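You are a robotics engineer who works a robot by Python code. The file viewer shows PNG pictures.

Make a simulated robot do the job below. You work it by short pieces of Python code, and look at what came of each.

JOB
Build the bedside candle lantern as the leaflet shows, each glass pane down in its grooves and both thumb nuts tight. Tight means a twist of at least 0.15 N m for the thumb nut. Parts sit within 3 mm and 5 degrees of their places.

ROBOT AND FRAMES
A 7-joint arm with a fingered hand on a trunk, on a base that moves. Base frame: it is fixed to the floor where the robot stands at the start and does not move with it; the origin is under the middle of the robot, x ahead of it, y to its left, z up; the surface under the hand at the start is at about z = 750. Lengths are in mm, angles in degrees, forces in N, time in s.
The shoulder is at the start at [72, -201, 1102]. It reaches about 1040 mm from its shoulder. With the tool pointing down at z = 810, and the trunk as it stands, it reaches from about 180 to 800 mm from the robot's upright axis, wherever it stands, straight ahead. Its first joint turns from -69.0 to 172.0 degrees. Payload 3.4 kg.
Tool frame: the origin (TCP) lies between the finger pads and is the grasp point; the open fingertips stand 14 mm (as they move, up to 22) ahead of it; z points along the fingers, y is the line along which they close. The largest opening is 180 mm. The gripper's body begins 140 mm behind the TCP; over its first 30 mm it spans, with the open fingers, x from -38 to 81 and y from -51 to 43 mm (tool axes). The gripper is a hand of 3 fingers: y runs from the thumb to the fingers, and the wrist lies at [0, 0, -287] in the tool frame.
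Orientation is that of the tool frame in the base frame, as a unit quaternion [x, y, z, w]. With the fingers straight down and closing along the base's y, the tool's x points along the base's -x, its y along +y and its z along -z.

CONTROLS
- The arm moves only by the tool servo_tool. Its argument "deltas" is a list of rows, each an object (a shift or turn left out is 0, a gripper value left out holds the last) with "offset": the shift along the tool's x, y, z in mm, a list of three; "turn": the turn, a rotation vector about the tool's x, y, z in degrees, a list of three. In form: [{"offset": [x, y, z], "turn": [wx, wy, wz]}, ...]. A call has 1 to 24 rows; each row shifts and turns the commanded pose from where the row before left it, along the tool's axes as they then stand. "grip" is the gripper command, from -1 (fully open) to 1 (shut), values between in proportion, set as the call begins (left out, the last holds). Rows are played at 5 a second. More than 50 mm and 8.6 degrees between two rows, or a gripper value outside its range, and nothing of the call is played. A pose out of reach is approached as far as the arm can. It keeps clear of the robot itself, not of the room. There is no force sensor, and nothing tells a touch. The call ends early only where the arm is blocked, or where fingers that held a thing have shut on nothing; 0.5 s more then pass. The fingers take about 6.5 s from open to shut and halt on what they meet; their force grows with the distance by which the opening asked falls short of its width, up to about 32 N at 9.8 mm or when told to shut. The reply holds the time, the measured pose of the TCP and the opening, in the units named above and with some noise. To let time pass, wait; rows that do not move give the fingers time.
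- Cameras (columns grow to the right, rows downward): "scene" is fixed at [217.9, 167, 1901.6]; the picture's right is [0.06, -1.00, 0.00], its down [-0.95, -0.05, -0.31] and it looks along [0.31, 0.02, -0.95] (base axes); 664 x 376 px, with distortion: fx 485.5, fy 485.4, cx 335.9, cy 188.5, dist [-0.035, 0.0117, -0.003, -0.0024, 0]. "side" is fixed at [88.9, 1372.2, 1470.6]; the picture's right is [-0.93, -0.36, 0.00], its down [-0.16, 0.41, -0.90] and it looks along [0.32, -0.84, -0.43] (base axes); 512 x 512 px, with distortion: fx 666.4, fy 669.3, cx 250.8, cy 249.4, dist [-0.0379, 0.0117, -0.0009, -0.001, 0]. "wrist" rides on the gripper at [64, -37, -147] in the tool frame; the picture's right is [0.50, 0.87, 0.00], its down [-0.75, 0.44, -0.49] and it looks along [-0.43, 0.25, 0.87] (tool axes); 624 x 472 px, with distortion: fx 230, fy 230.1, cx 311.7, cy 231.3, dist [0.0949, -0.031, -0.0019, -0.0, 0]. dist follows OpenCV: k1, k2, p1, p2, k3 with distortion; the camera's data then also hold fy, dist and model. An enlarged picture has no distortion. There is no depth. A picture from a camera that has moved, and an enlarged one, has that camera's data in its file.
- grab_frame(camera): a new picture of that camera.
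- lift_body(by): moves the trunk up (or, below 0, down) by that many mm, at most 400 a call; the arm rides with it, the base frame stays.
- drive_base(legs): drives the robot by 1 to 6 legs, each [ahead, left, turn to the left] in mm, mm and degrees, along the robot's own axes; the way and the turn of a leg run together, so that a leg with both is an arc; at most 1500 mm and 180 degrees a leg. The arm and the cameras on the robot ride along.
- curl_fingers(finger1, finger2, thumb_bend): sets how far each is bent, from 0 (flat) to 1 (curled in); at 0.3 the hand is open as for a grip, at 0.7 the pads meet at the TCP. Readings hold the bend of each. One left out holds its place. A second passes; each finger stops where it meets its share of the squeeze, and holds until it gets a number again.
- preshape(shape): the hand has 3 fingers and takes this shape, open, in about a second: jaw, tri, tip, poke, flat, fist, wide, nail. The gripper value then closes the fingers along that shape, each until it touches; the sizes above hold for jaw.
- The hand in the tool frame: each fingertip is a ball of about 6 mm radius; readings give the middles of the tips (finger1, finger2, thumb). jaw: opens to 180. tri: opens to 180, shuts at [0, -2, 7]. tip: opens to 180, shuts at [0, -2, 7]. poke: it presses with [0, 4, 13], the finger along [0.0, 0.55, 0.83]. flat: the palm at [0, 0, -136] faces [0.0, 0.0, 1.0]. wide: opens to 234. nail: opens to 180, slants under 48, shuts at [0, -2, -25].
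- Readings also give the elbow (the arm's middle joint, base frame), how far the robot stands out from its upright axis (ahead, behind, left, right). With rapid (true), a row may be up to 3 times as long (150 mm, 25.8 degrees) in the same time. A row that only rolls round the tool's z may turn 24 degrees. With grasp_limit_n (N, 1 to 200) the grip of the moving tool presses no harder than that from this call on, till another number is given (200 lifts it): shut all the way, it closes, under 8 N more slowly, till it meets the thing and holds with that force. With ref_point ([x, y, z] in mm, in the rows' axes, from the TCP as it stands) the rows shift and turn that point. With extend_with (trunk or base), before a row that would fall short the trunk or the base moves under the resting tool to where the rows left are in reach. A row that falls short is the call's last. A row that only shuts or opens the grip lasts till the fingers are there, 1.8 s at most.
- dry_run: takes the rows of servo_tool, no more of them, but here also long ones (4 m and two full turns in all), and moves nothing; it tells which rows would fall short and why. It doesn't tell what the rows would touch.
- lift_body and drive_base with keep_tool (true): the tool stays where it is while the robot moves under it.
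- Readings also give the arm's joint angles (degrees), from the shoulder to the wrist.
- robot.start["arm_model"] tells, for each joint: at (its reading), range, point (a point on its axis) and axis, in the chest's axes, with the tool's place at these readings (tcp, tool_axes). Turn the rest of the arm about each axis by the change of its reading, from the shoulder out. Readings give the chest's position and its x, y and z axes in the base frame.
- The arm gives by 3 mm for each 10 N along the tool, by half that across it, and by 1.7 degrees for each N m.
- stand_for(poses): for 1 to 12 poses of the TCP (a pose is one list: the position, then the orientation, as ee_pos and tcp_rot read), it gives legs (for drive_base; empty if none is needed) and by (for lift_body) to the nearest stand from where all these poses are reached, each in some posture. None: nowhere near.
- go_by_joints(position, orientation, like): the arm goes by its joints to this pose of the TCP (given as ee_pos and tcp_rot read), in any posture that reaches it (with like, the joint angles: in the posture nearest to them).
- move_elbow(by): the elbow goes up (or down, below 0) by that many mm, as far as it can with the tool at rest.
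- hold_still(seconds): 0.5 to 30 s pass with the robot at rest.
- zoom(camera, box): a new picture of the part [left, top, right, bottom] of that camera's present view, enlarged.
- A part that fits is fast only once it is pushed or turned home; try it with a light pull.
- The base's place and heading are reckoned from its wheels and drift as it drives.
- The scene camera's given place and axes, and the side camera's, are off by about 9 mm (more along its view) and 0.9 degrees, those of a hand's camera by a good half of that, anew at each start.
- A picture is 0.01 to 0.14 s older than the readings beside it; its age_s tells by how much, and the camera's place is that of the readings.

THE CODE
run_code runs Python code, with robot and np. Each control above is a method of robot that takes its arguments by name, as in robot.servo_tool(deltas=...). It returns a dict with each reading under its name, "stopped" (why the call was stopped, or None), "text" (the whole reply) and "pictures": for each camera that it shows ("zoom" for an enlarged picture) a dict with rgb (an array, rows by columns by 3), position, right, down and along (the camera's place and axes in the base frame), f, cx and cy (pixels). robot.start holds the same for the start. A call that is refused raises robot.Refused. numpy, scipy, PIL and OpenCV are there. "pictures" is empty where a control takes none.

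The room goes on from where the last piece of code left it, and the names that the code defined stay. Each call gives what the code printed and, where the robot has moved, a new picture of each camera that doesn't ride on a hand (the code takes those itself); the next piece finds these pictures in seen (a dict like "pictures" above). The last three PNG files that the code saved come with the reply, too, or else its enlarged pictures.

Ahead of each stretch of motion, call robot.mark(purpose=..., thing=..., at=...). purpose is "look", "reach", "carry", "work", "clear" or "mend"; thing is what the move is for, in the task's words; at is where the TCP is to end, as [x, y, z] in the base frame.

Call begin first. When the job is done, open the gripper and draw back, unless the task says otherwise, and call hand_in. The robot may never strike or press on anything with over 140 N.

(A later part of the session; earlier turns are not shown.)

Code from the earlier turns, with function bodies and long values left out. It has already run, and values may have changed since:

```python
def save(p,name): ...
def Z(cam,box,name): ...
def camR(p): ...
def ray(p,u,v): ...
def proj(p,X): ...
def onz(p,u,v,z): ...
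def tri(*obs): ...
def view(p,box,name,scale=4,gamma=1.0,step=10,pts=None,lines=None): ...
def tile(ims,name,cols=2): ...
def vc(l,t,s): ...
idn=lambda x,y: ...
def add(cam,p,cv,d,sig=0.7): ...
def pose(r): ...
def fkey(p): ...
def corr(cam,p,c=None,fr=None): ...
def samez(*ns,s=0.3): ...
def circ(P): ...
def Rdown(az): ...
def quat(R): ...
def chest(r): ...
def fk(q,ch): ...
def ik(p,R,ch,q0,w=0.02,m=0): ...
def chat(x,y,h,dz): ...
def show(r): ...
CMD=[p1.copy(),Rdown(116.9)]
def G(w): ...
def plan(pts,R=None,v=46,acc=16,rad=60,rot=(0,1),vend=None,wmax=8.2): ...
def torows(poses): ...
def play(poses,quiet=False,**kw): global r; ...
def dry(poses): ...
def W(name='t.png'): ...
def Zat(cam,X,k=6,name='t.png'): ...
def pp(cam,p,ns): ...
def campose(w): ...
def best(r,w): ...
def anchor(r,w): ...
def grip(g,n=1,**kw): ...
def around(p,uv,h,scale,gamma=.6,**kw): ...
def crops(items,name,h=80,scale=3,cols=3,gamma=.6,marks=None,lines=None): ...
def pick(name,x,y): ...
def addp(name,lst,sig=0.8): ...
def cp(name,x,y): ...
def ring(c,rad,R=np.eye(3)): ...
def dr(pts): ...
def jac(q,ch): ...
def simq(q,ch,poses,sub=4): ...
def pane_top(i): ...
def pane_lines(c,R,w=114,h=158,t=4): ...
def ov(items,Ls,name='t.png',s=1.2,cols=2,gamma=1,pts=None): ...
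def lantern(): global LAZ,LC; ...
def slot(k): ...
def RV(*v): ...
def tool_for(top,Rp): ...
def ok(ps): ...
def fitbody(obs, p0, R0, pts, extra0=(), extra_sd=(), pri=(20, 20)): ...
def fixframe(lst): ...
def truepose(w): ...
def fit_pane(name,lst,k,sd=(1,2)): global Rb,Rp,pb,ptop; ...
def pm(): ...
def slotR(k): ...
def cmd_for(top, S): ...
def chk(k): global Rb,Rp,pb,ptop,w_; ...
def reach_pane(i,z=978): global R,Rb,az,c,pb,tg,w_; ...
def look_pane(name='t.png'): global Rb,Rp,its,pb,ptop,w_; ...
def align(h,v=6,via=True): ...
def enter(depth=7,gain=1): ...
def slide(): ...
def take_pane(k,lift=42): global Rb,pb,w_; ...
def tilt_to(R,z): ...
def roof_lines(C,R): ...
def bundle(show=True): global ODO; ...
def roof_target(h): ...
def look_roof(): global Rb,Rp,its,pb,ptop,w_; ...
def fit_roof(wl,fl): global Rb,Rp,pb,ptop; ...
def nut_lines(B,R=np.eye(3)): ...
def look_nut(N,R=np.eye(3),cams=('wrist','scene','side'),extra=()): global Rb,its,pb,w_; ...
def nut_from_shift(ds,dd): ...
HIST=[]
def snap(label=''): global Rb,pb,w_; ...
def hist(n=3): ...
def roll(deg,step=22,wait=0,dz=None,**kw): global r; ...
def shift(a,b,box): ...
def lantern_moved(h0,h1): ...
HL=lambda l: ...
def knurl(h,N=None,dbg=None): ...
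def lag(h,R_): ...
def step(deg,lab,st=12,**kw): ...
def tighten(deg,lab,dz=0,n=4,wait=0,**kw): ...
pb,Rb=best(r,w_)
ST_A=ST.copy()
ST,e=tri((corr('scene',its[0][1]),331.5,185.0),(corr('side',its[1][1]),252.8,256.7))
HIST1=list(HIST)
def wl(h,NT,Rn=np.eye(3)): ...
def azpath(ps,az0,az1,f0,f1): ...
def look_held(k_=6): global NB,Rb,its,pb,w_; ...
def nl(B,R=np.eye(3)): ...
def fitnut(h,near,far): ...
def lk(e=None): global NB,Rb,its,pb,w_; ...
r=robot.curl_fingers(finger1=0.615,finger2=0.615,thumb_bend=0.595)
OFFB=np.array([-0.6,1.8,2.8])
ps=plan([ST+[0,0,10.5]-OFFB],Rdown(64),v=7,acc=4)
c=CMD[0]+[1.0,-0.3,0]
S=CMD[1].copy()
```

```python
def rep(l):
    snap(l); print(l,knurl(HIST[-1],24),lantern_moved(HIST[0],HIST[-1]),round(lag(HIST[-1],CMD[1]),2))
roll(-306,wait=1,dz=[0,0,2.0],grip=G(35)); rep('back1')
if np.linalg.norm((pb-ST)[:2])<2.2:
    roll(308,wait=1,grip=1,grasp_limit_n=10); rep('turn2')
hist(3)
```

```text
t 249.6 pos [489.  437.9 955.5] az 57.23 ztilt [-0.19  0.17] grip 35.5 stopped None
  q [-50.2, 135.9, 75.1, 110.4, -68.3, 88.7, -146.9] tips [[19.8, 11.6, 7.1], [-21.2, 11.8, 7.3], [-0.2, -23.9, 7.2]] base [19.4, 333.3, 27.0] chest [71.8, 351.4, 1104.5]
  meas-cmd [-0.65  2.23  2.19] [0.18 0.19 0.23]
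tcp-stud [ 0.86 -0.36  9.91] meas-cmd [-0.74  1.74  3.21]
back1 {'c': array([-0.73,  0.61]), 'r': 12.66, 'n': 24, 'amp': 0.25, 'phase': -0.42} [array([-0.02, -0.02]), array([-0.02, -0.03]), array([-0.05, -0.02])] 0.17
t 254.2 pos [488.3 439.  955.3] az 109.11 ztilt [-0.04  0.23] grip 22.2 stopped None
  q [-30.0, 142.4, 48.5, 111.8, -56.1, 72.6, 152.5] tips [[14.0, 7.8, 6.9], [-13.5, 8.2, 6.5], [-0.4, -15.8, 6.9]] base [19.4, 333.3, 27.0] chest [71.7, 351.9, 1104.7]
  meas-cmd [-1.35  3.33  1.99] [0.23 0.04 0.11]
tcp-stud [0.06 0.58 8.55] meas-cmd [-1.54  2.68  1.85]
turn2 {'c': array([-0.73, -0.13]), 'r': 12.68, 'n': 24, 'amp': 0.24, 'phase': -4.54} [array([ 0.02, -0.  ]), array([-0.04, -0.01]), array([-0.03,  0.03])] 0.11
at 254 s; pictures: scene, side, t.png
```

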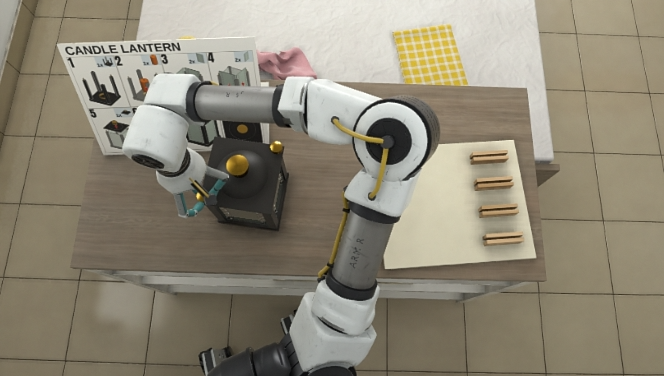

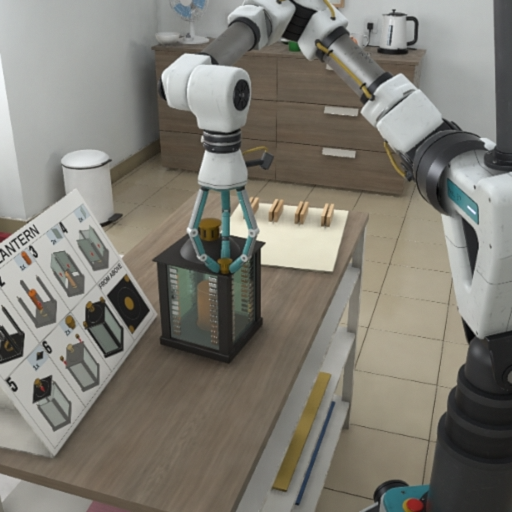

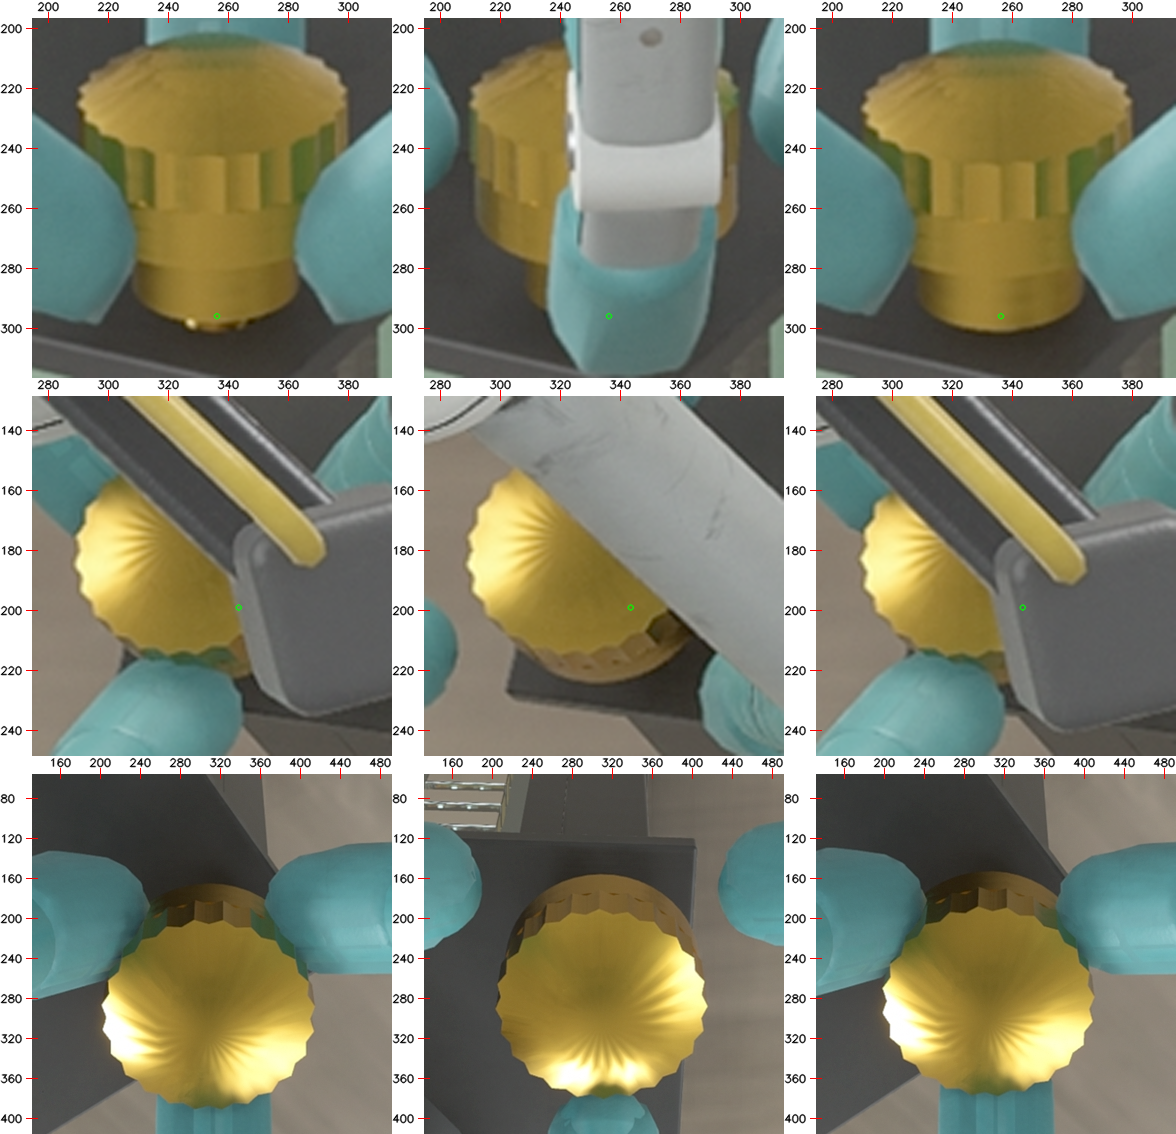

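```python
for i in (3,4):
    roll(-316,wait=1,dz=[0,-0.1,-0.6],grip=G(35)); rep('back%d'%i)
    if np.linalg.norm((pb-ST)[:2])>2.4: break
    roll(316,wait=1,grip=1,grasp_limit_n=10); rep('turn%d'%i)
    if np.abs(lantern_moved(HIST[0],HIST[-1])).max()>0.6: break
hist(3)
```

```text
t 259.0 pos [488.6 437.5 956. ] az 65.04 ztilt [0.25 0.06] grip 34.9 stopped None
  q [-51.9, 135.6, 76.9, 110.7, -69.4, 89.7, -154.1] tips [[19.2, 12.2, 6.9], [-19.4, 11.8, 7.5], [-0.2, -22.6, 6.8]] base [19.4, 333.3, 27.0] chest [72.4, 352.6, 1104.9]
  meas-cmd [-1.05  1.93  3.29] [ 0.06 -0.25  0.04]
tcp-stud [ 0.33 -1.59  9.31] meas-cmd [-1.27  0.61  3.21]
back3 {'c': array([0.16, 0.57]), 'r': 12.52, 'n': 24, 'amp': 0.24, 'phase': -3.84} [array([-0.01, -0.02]), array([-0.03, -0.02]), array([-0.05,  0.02])] 0.03
t 263.8 pos [489.2 437.8 954. ] az 108.53 ztilt [-0.04  0.23] grip 21.3 stopped None
  q [-28.3, 143.6, 45.9, 112.1, -54.7, 70.9, 151.8] tips [[13.2, 8.8, 7.4], [-14.9, 8.0, 7.3], [0.0, -15.2, 7.2]] base [19.4, 333.3, 27.0] chest [72.0, 352.3, 1105.4]
  meas-cmd [-0.45  2.23  1.29] [ 0.23  0.04 -0.47]
tcp-stud [0.61 0.32 7.85] meas-cmd [-0.99  2.52  1.75]
turn3 {'c': array([-0.86,  0.24]), 'r': 12.66, 'n': 24, 'amp': 0.24, 'phase': -4.71} [array([ 0.03, -0.01]), array([-0.01, -0.02]), array([-0.09,  0.03])] -0.34
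t 268.6 pos [487.9 436.5 955.1] az 65.04 ztilt [-0.17  0.27] grip 36.4 stopped None
  q [-50.7, 135.8, 75.0, 110.5, -68.6, 88.4, -154.8] tips [[19.7, 11.8, 7.0], [-19.9, 12.5, 7.3], [0.0, -22.8, 7.4]] base [19.4, 333.3, 27.0] chest [72.1, 352.9, 1106.3]
  meas-cmd [-1.75  1.03  2.99] [0.27 0.17 0.04]
tcp-stud [ 0.03 -1.22  8.66] meas-cmd [-1.57  1.08  3.16]
back4 {'c': array([0.15, 0.65]), 'r': 12.57, 'n': 24, 'amp': 0.24, 'phase': -3.55} [array([ 0.  , -0.03]), array([-0.02, -0.02]), array([-0.  ,  0.01])] -0.01
t 273.4 pos [488.4 438.2 953. ] az 109.23 ztilt [-0.04  0.23] grip 20.1 stopped None
  q [-29.5, 142.7, 47.7, 112.0, -55.9, 72.0, 152.0] tips [[14.1, 7.8, 6.0], [-13.7, 7.3, 6.5], [0.2, -14.0, 6.7]] base [19.4, 333.3, 27.0] chest [71.9, 353.0, 1105.3]
  meas-cmd [-1.25  2.73  0.89] [0.23 0.04 0.23]
tcp-stud [ 0.14 -0.52  6.41] meas-cmd [-1.46  1.78  0.91]
turn4 {'c': array([-0.7 ,  0.65]), 'r': 12.65, 'n': 24, 'amp': 0.24, 'phase': -5.41} [array([ 0.03, -0.01]), array([-0.01, -0.02]), array([-0.02,  0.01])] 0.24
at 273 s; pictures: scene, side, t.png
```

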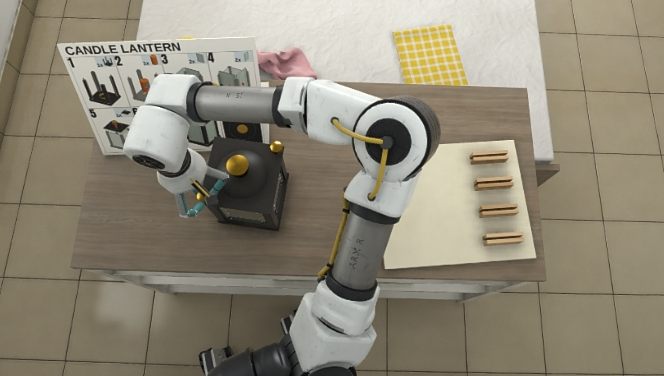

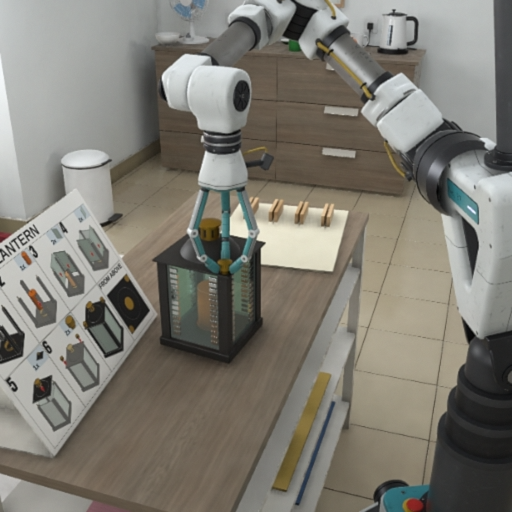

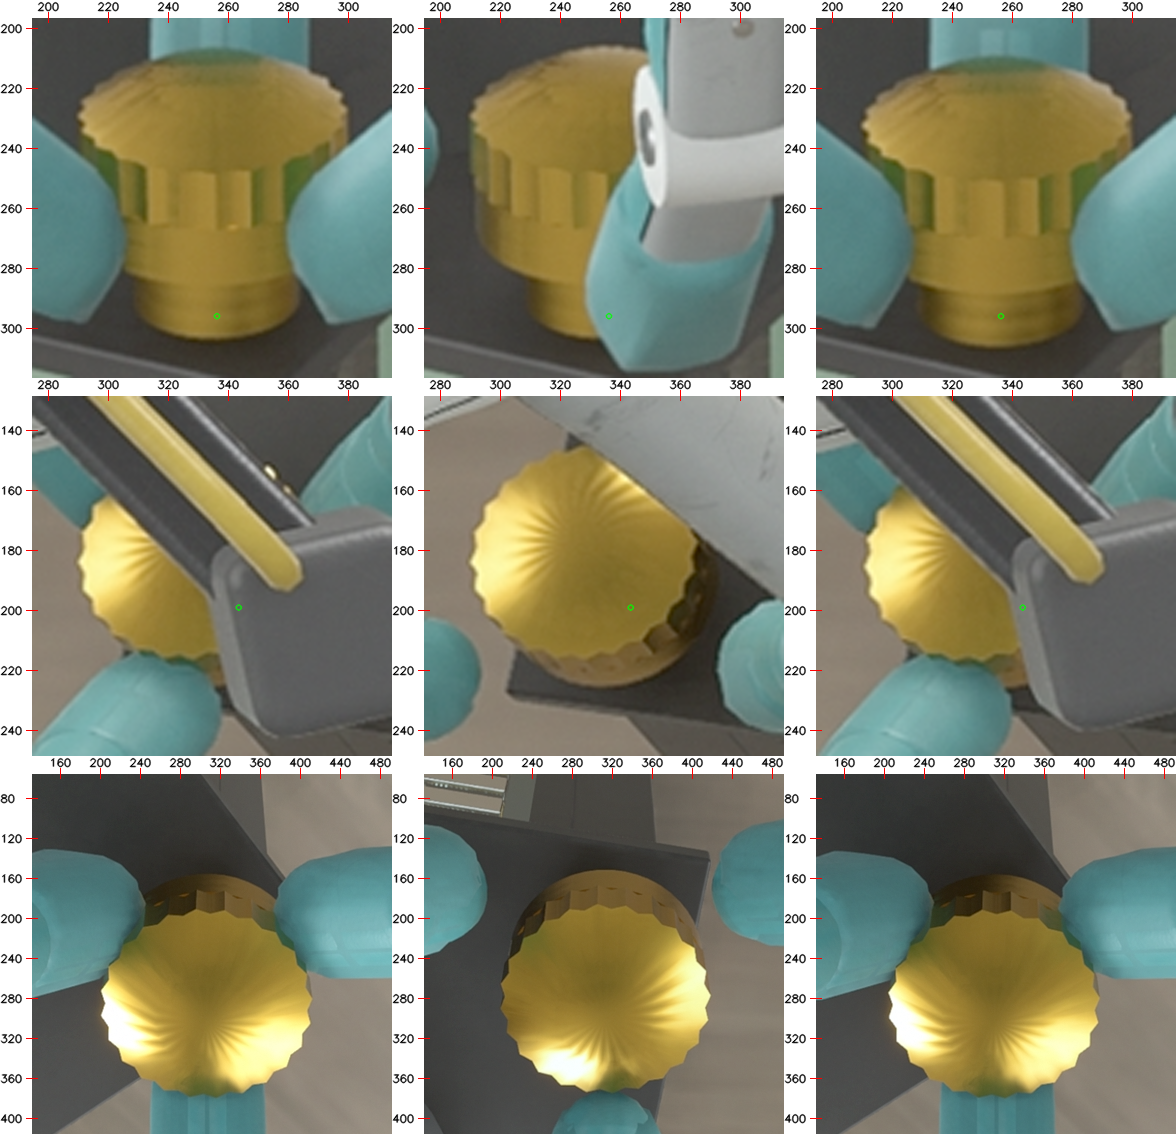

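```python
print([j['range'] for j in robot.start['arm_model']['joints']] if 'joints' in robot.start['arm_model'] else robot.start['arm_model'])
roll(-319,wait=1,grip=G(35)); rep('back5')
if np.linalg.norm((pb-ST)[:2])<2.4:
    step(180,'t5a',st=22,wait=1,dz=[0,0,-1.5],grip=1,grasp_limit_n=32)
hist(3)
```

```text
{'at': [4.18, 144.56, 27.33, 114.42, -34.83, 79.81, 126.26], 'range': [[-66.0, 170.0], [-23.0, 147.0], [-147.0, 147.0], [2.0, 144.0], [-164.0, 164.0], [-115.0, 115.0], [-172.0, 172.0]], 'point': [[16.8, -121.6, 0.7], [16.8, -196.5, 1.0], [9.6, -263.1, 95.0], [20.7, -406.3, 325.1], [122.9, -352.3, 349.3], [281.1, -158.8, 333.4], [290.9, -159.1, 279.3]], 'axis': [[-0.0007, -1.0, 0.004], [-0.9971, 0.0004, -0.0757], [-0.0621, -0.5765, 0.8147], [-0.4963, 0.7261, 0.476], [0.8141, 0.5796, -0.0353], [-0.5795, 0.8073, -0.1113], [0.1795, -0.0067, -0.9837]], 'slides': [False, False, False, False, False, False, False], 'tcp': [332.6, -160.7, 50.9], 'tool_axes': [[-0.9838, 0.0017, -0.1795], [0.0029, 1.0, -0.0063], [0.1795, -0.0067, -0.9837]]}
t 278.3 pos [487.7 436.5 954. ] az 68.10 ztilt [-0.22  0.04] grip 34.4 stopped None
  q [-50.9, 135.9, 76.0, 110.3, -68.7, 89.4, -157.6] tips [[20.7, 11.4, 8.2], [-19.5, 11.9, 6.9], [0.4, -23.6, 7.1]] base [19.4, 333.3, 27.0] chest [73.4, 352.4, 1102.3]
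  meas-cmd [-1.95  1.03  1.89] [0.04 0.22 0.1 ]
tcp-stud [ 0.43 -0.94  9.12] meas-cmd [-1.17  1.36  3.62]
back5 {'c': array([ 0.83, -0.03]), 'r': 12.5, 'n': 24, 'amp': 0.24, 'phase': -2.08} [array([-0.  , -0.05]), array([-0.03, -0.03]), array([-0.06,  0.02])] 0.04
t 281.7 pos [487.8 438.5 952.3] az 248.10 ztilt [-0.13 -0.09] grip 22.2 stopped None
  q [-33.7, 141.0, 53.2, 111.6, -58.9, 75.5, 15.8] tips [[13.6, 7.6, 7.4], [-10.5, 7.4, 7.3], [-0.4, -16.2, 6.2]] base [19.4, 333.3, 27.0] chest [71.6, 352.2, 1105.6]
  meas-cmd [-1.85  3.03  1.69] [-0.09  0.13  0.1 ]
tcp-stud [-1.67 -0.33  6.49] meas-cmd [-3.27  1.97  2.49]
slip mod 15: 4.22 {'c': array([ 0.59, -0.48]), 'r': 12.68, 'n': 24, 'amp': 0.23, 'phase': -6.3} lag 0.05 lantern [array([-0.8 , -0.13]), array([-1.32,  0.28]), array([-0.48,  0.41])]
at 282 s; pictures: scene, side, t.png
```

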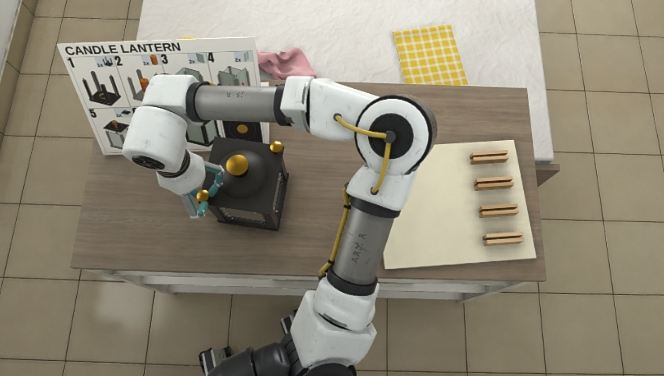

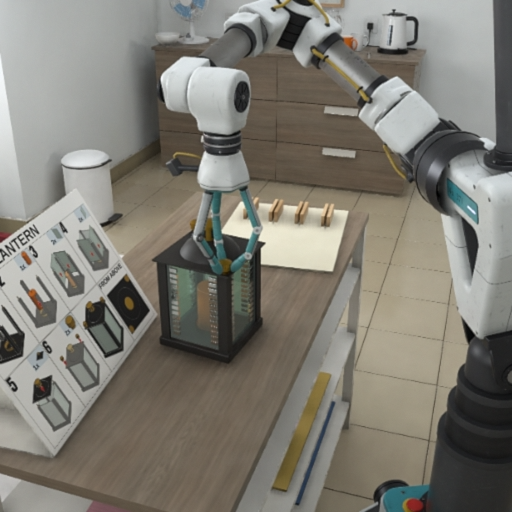

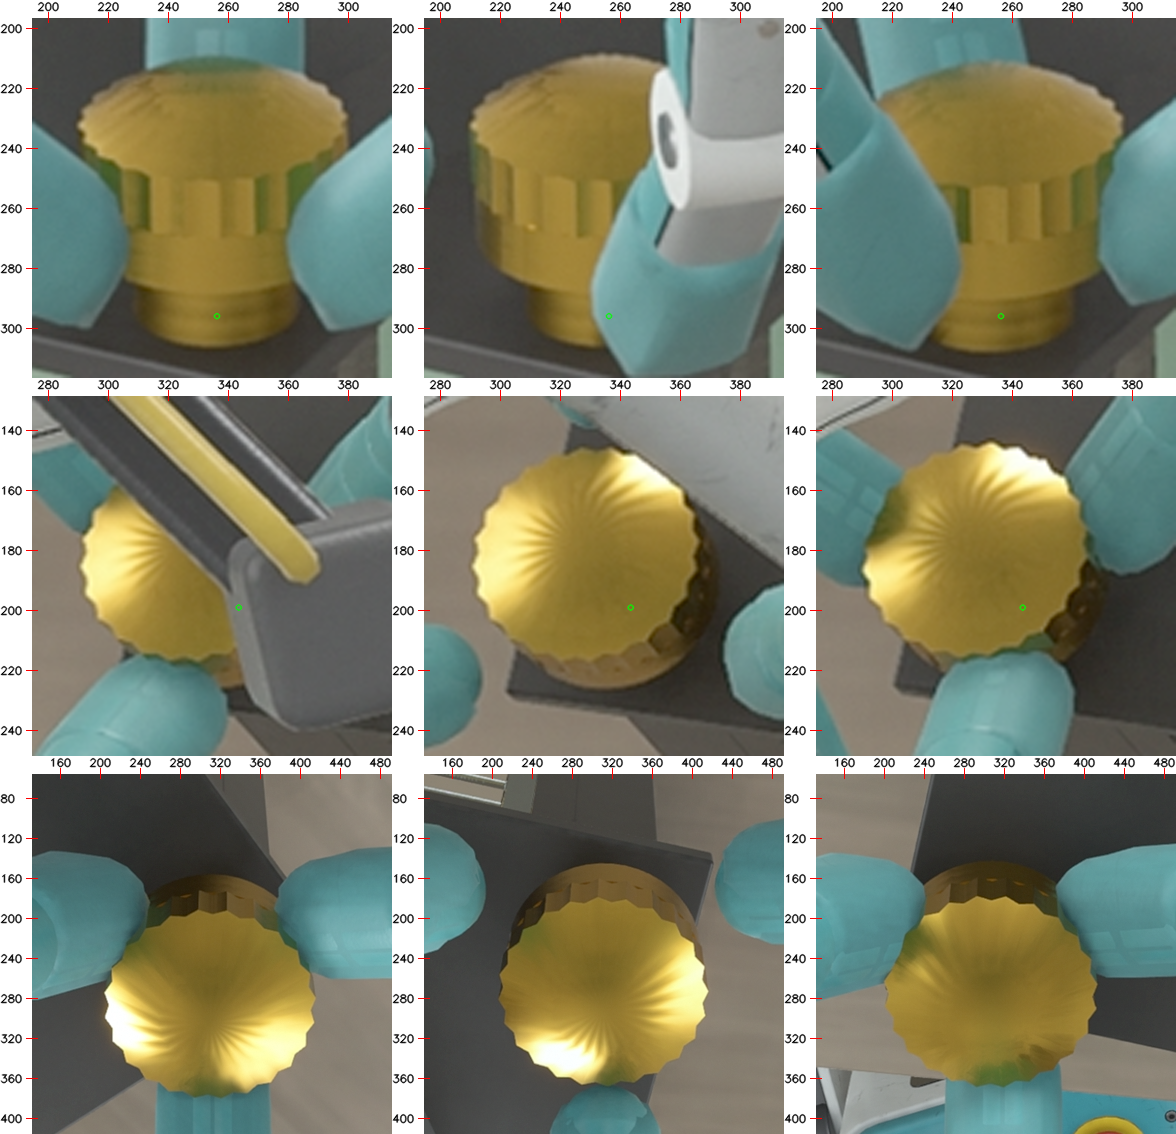

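```python
tighten(45,'t5b',dz=-2.5,n=6); hist(2)
```

```text
t 283.9 pos [487.3 439.  952. ] az 203.00 ztilt [-0.06 -0.1 ] grip 22.9 stopped None
  q [-33.0, 141.2, 51.8, 111.6, -58.4, 74.5, 60.1] tips [[12.7, 6.0, 7.2], [-9.9, 7.4, 5.5], [-0.4, -16.2, 6.2]] base [19.4, 333.3, 27.0] chest [71.0, 352.9, 1105.1]
  meas-cmd [-2.35  3.53  3.89] [-0.1   0.06  0.  ]
tcp-stud [-0.98  1.07  5.3 ] meas-cmd [-2.58  3.37  3.8 ]
slip mod 15: 4.88 {'c': array([-0.05, -1.06]), 'r': 12.73, 'n': 24, 'amp': 0.23, 'phase': 3.82} lag 0.19 lantern [array([-0.79, -0.15]), array([-1.32,  0.3 ]), array([-0.47,  0.46])]
at 284 s; pictures: scene, side, t.png
```

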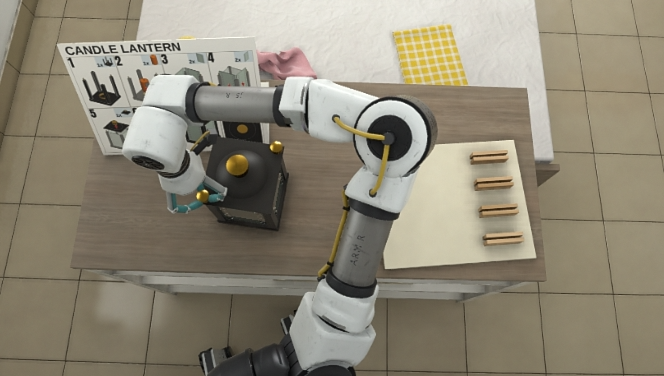

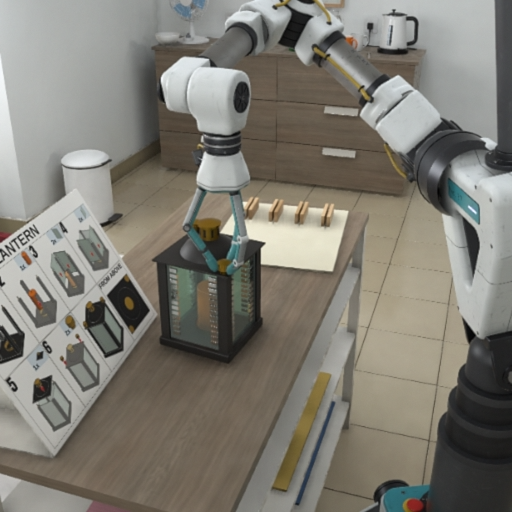

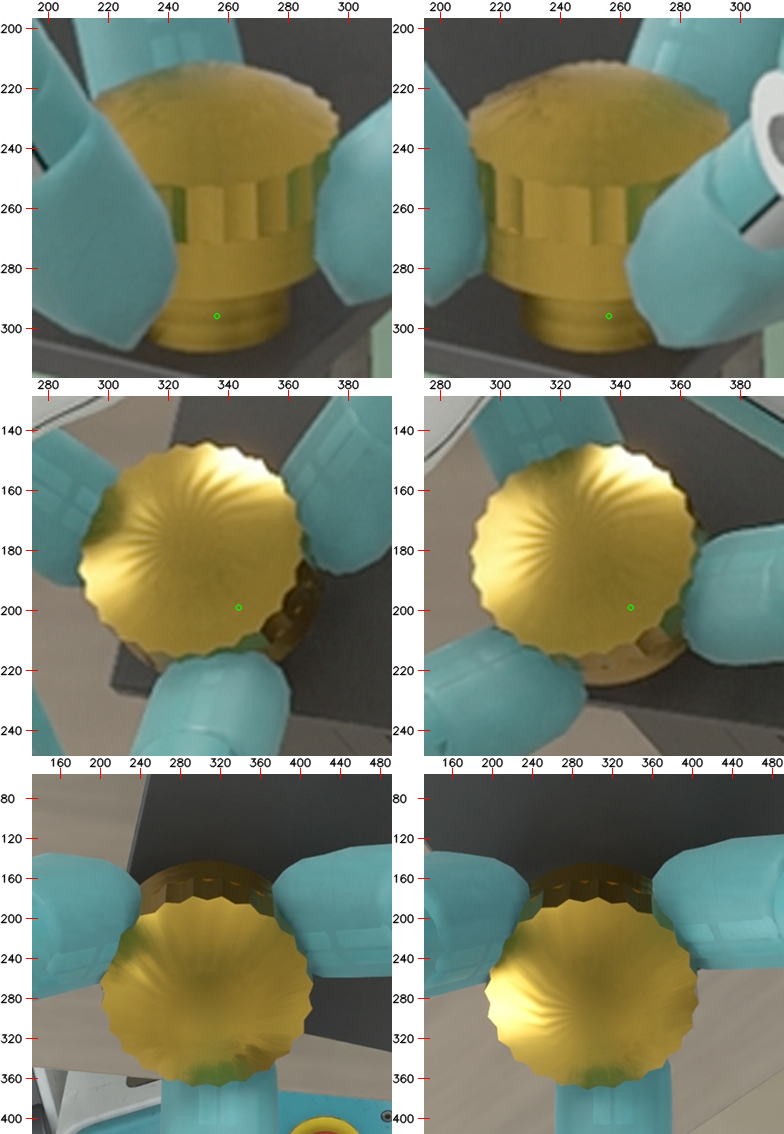

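```python
tighten(16,'t5c',dz=-1.5,n=4); hist(3)
```

```text
t 285.6 pos [487.4 439.2 951.9] az 187.38 ztilt [-0.34  0.3 ] grip 23.3 stopped None
  q [-33.6, 140.8, 52.5, 111.5, -58.6, 74.8, 75.9] tips [[13.1, 7.6, 5.3], [-10.5, 7.0, 5.7], [-0.4, -16.2, 6.2]] base [19.4, 333.3, 26.9] chest [71.2, 352.7, 1104.9]
  meas-cmd [-2.25  3.73  5.29] [0.3  0.34 0.38]
tcp-stud [-1.19  1.04  5.57] meas-cmd [-2.79  3.34  5.57]
slip mod 15: -1.86 {'c': array([-0.33, -1.21]), 'r': 12.72, 'n': 24, 'amp': 0.23, 'phase': 5.68} lag 0.32 lantern [array([-0.76, -0.13]), array([-1.31,  0.29]), array([-0.5 ,  0.48])]
at 286 s; pictures: scene, side, t.png
```

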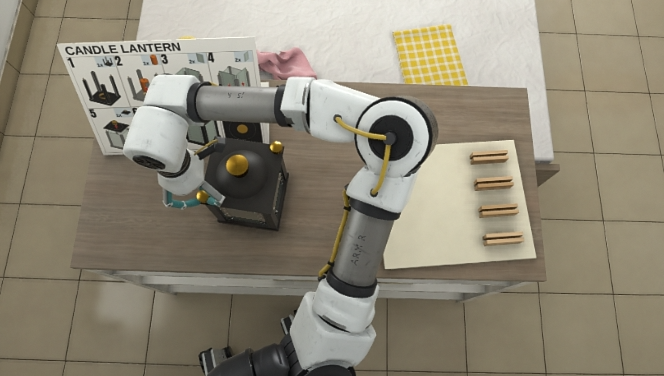

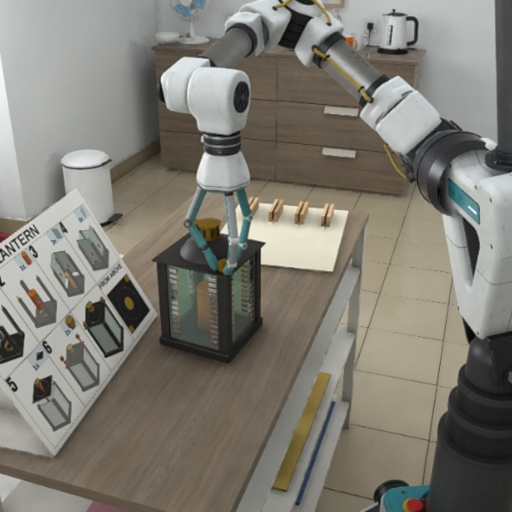

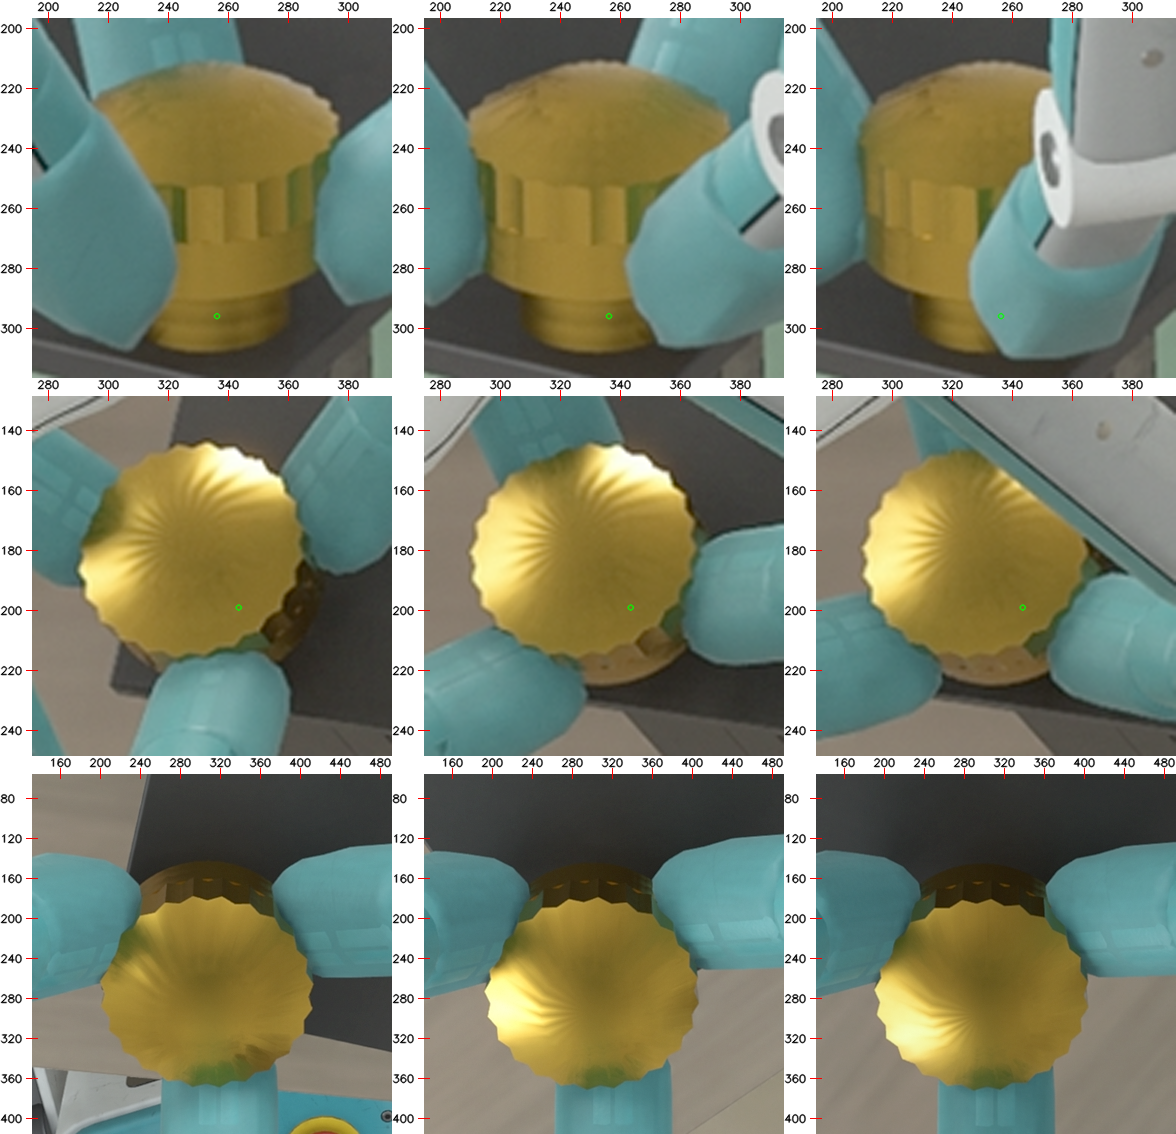

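```python
tighten(10,'t5d',n=3); hist(3)
for h in HIST1[10:]: print(h['l'],h['r']['fingertips'])
```

```text
t 286.5 pos [487.4 439.4 951.9] az 177.41 ztilt [-0.32  0.33] grip 23.3 stopped None
  q [-32.4, 141.3, 51.1, 111.8, -57.9, 73.8, 85.3] tips [[13.4, 6.1, 5.7], [-10.5, 7.0, 5.7], [-0.4, -16.2, 6.2]] base [19.4, 333.3, 27.0] chest [70.7, 353.0, 1104.0]
  meas-cmd [-2.25  3.93  5.29] [0.33 0.32 0.41]
tcp-stud [-1.27  2.02  5.54] meas-cmd [-2.87  4.32  5.54]
slip mod 15: 1.15 {'c': array([-0.36, -1.35]), 'r': 12.72, 'n': 24, 'amp': 0.23, 'phase': 4.53} lag 0.47 lantern [array([-0.78, -0.15]), array([-1.34,  0.26]), array([-0.48,  0.45])]
back4 [[20.8, 11.7, 8.1], [-20.4, 12.0, 6.8], [0.4, -23.8, 7.0]]
t5a [[14.4, 8.3, 6.6], [-14.0, 8.7, 6.8], [-0.1, -14.7, 7.3]]
t5b [[14.1, 7.6, 7.1], [-13.6, 8.4, 6.3], [-0.1, -14.7, 7.3]]
t5c [[14.1, 7.6, 7.1], [-13.6, 8.4, 6.3], [-0.6, -16.0, 6.8]]
t5d [[14.1, 7.6, 7.1], [-14.1, 8.7, 5.5], [0.3, -14.8, 7.1]]
t5e [[14.1, 7.6, 7.1], [-12.1, 10.2, 6.4], [-0.2, -14.1, 6.4]]
t5f [[14.1, 7.6, 7.1], [-12.1, 10.1, 5.8], [-0.2, -14.1, 6.4]]
t5g [[14.1, 7.6, 7.1], [-12.9, 8.2, 6.1], [-0.2, -14.1, 6.4]]
t5h [[13.5, 7.1, 6.0], [-12.9, 8.6, 6.6], [0.3, -14.9, 5.8]]
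back5 [[19.3, 11.1, 6.3], [-18.6, 10.9, 7.3], [-0.9, -22.8, 7.0]]
t6a [[16.4, 6.5, 6.4], [-9.8, 8.3, 5.6], [0.3, -14.0, 4.5]]
t6b [[16.4, 4.9, 6.3], [-9.6, 10.2, 6.6], [0.3, -14.0, 4.5]]
t6c [[15.0, 5.1, 5.1], [-10.0, 8.6, 6.1], [0.3, -14.0, 4.5]]
rel [[19.7, 10.6, 6.7], [-20.6, 11.3, 5.9], [-0.1, -24.2, 6.7]]
at 287 s; pictures: scene, side, t.png
```

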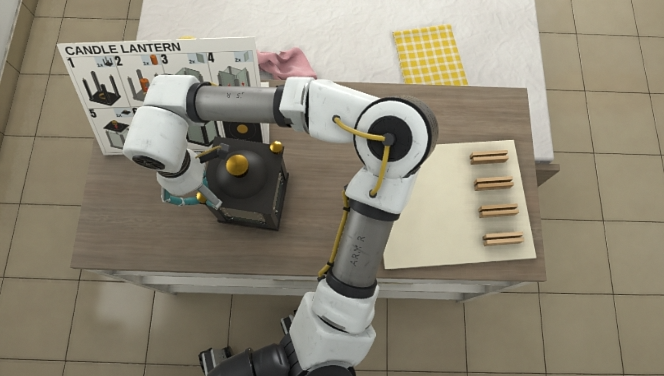

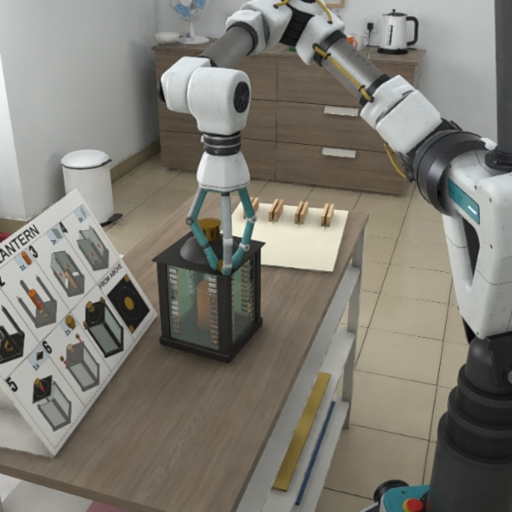

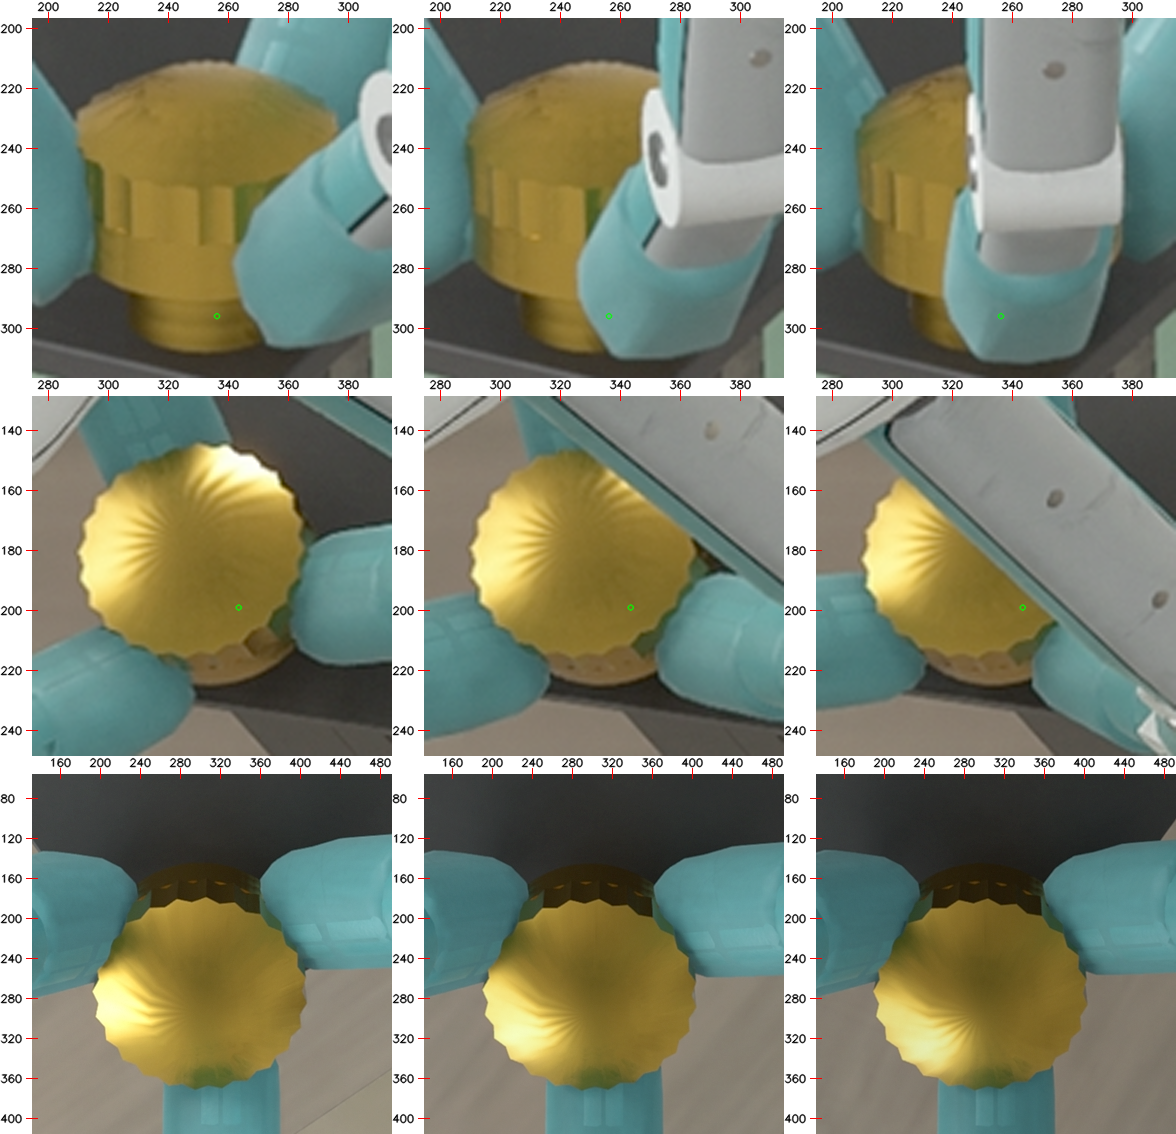

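```python
for i in range(3):
    k0=knurl(HIST[-1],24); tighten(12,'t5e%d'%i,n=3); k1=knurl(HIST[-1],24)
    sl=(k0['phase']-k1['phase']+2)%15-2
    if sl>8 or lag(HIST[-1],CMD[1])>0.95 or np.abs(lantern_moved(HIST[-2],HIST[-1])).max()>0.7: break
hist(4)
```

```text
t 287.7 pos [486.8 439.2 951.4] az 165.21 ztilt [-0.12  0.34] grip 23.4 stopped None
  q [-33.3, 140.8, 52.2, 111.8, -58.6, 74.5, 98.0] tips [[13.4, 6.1, 5.7], [-10.5, 7.0, 5.7], [-0.4, -16.2, 6.2]] base [19.4, 333.3, 27.0] chest [70.4, 353.3, 1104.1]
  meas-cmd [-2.85  3.73  4.79] [0.34 0.12 0.21]
tcp-stud [-0.9   1.58  5.09] meas-cmd [-2.5   3.88  5.09]
slip mod 15: 1.19 {'c': array([-0.52, -1.35]), 'r': 12.72, 'n': 24, 'amp': 0.23, 'phase': 3.34} lag 0.29 lantern [array([-0.8 , -0.13]), array([-1.35,  0.26]), array([-0.5 ,  0.46])]
t 289.0 pos [487.1 439.6 951.2] az 153.60 ztilt [-0.26  0.64] grip 24.0 stopped None
  q [-32.2, 141.2, 50.7, 111.9, -57.9, 73.3, 109.0] tips [[13.4, 6.1, 5.7], [-10.5, 7.0, 5.7], [-0.2, -15.0, 4.8]] base [19.4, 333.3, 27.0] chest [71.0, 354.2, 1105.0]
  meas-cmd [-2.55  4.13  4.59] [0.65 0.26 0.6 ]
tcp-stud [-0.09  1.95  4.98] meas-cmd [-1.69  4.25  4.98]
slip mod 15: 2.99 {'c': array([-0.32, -1.34]), 'r': 12.74, 'n': 24, 'amp': 0.23, 'phase': 0.35} lag 0.72 lantern [array([-0.8 , -0.16]), array([-1.37,  0.26]), array([-0.49,  0.47])]
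t 290.2 pos [487.6 439.2 951.7] az 141.59 ztilt [-0.05  0.36] grip 24.0 stopped None
  q [-33.6, 140.6, 52.6, 111.7, -58.9, 74.7, 121.7] tips [[13.4, 6.1, 5.7], [-10.8, 8.5, 6.7], [-0.2, -15.0, 4.8]] base [19.4, 333.3, 27.0] chest [72.0, 354.2, 1105.1]
  meas-cmd [-2.05  3.73  5.09] [0.36 0.04 0.59]
tcp-stud [-0.61  1.82  5.06] meas-cmd [-2.21  4.12  5.06]
slip mod 15: 2.71 {'c': array([-0.61, -1.21]), 'r': 12.75, 'n': 24, 'amp': 0.23, 'phase': -2.36} lag 0.8 lantern [array([-0.8 , -0.16]), array([-1.37,  0.24]), array([-0.49,  0.43])]
at 290 s; pictures: scene, side, t.png
```

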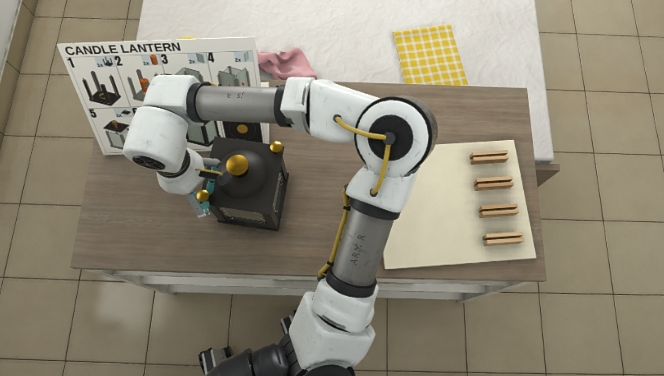

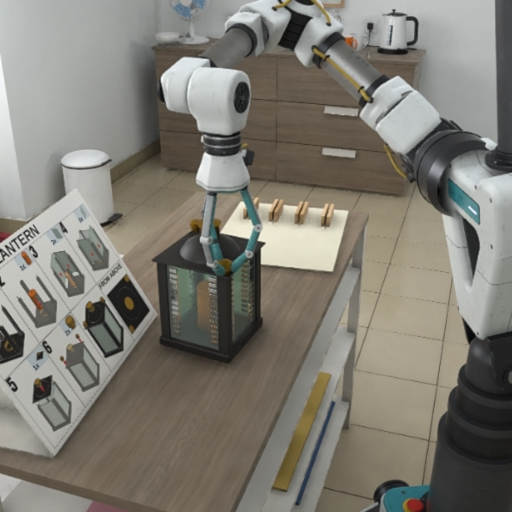

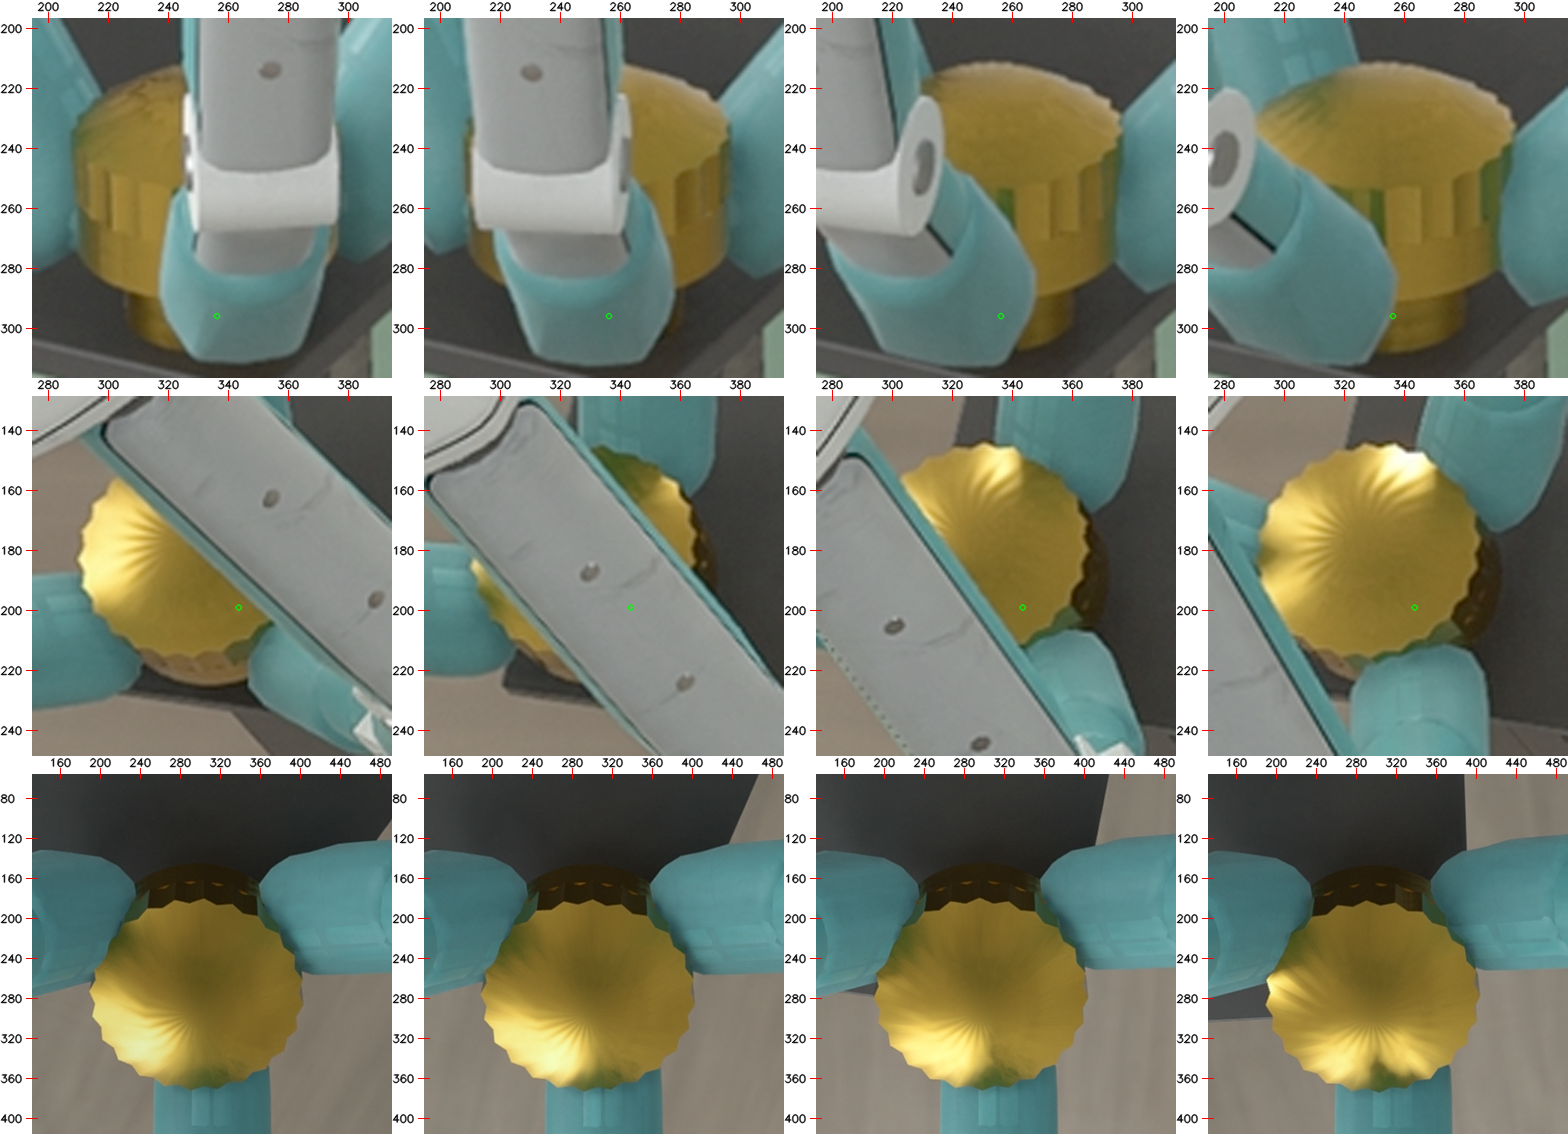

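```python
tighten(10,'t5f',n=3); hist(2)
```

```text
t 291.5 pos [488.  439.6 951.7] az 131.84 ztilt [0.13 0.3 ] grip 24.0 stopped None
  q [-31.9, 141.5, 50.5, 111.9, -57.8, 73.3, 130.9] tips [[13.0, 4.9, 5.6], [-9.9, 7.8, 6.4], [-0.2, -15.0, 4.8]] base [19.4, 333.3, 27.0] chest [72.4, 354.3, 1105.0]
  meas-cmd [-1.65  4.13  5.09] [ 0.29 -0.13  0.84]
tcp-stud [0.04 2.22 5.12] meas-cmd [-1.56  4.52  5.12]
slip mod 15: 3.32 {'c': array([-0.31, -1.26]), 'r': 12.75, 'n': 24, 'amp': 0.23, 'phase': -5.68} lag 0.81 lantern [array([-0.8 , -0.17]), array([-1.39,  0.24]), array([-0.53,  0.43])]
at 291 s; pictures: scene, side, t.png
```

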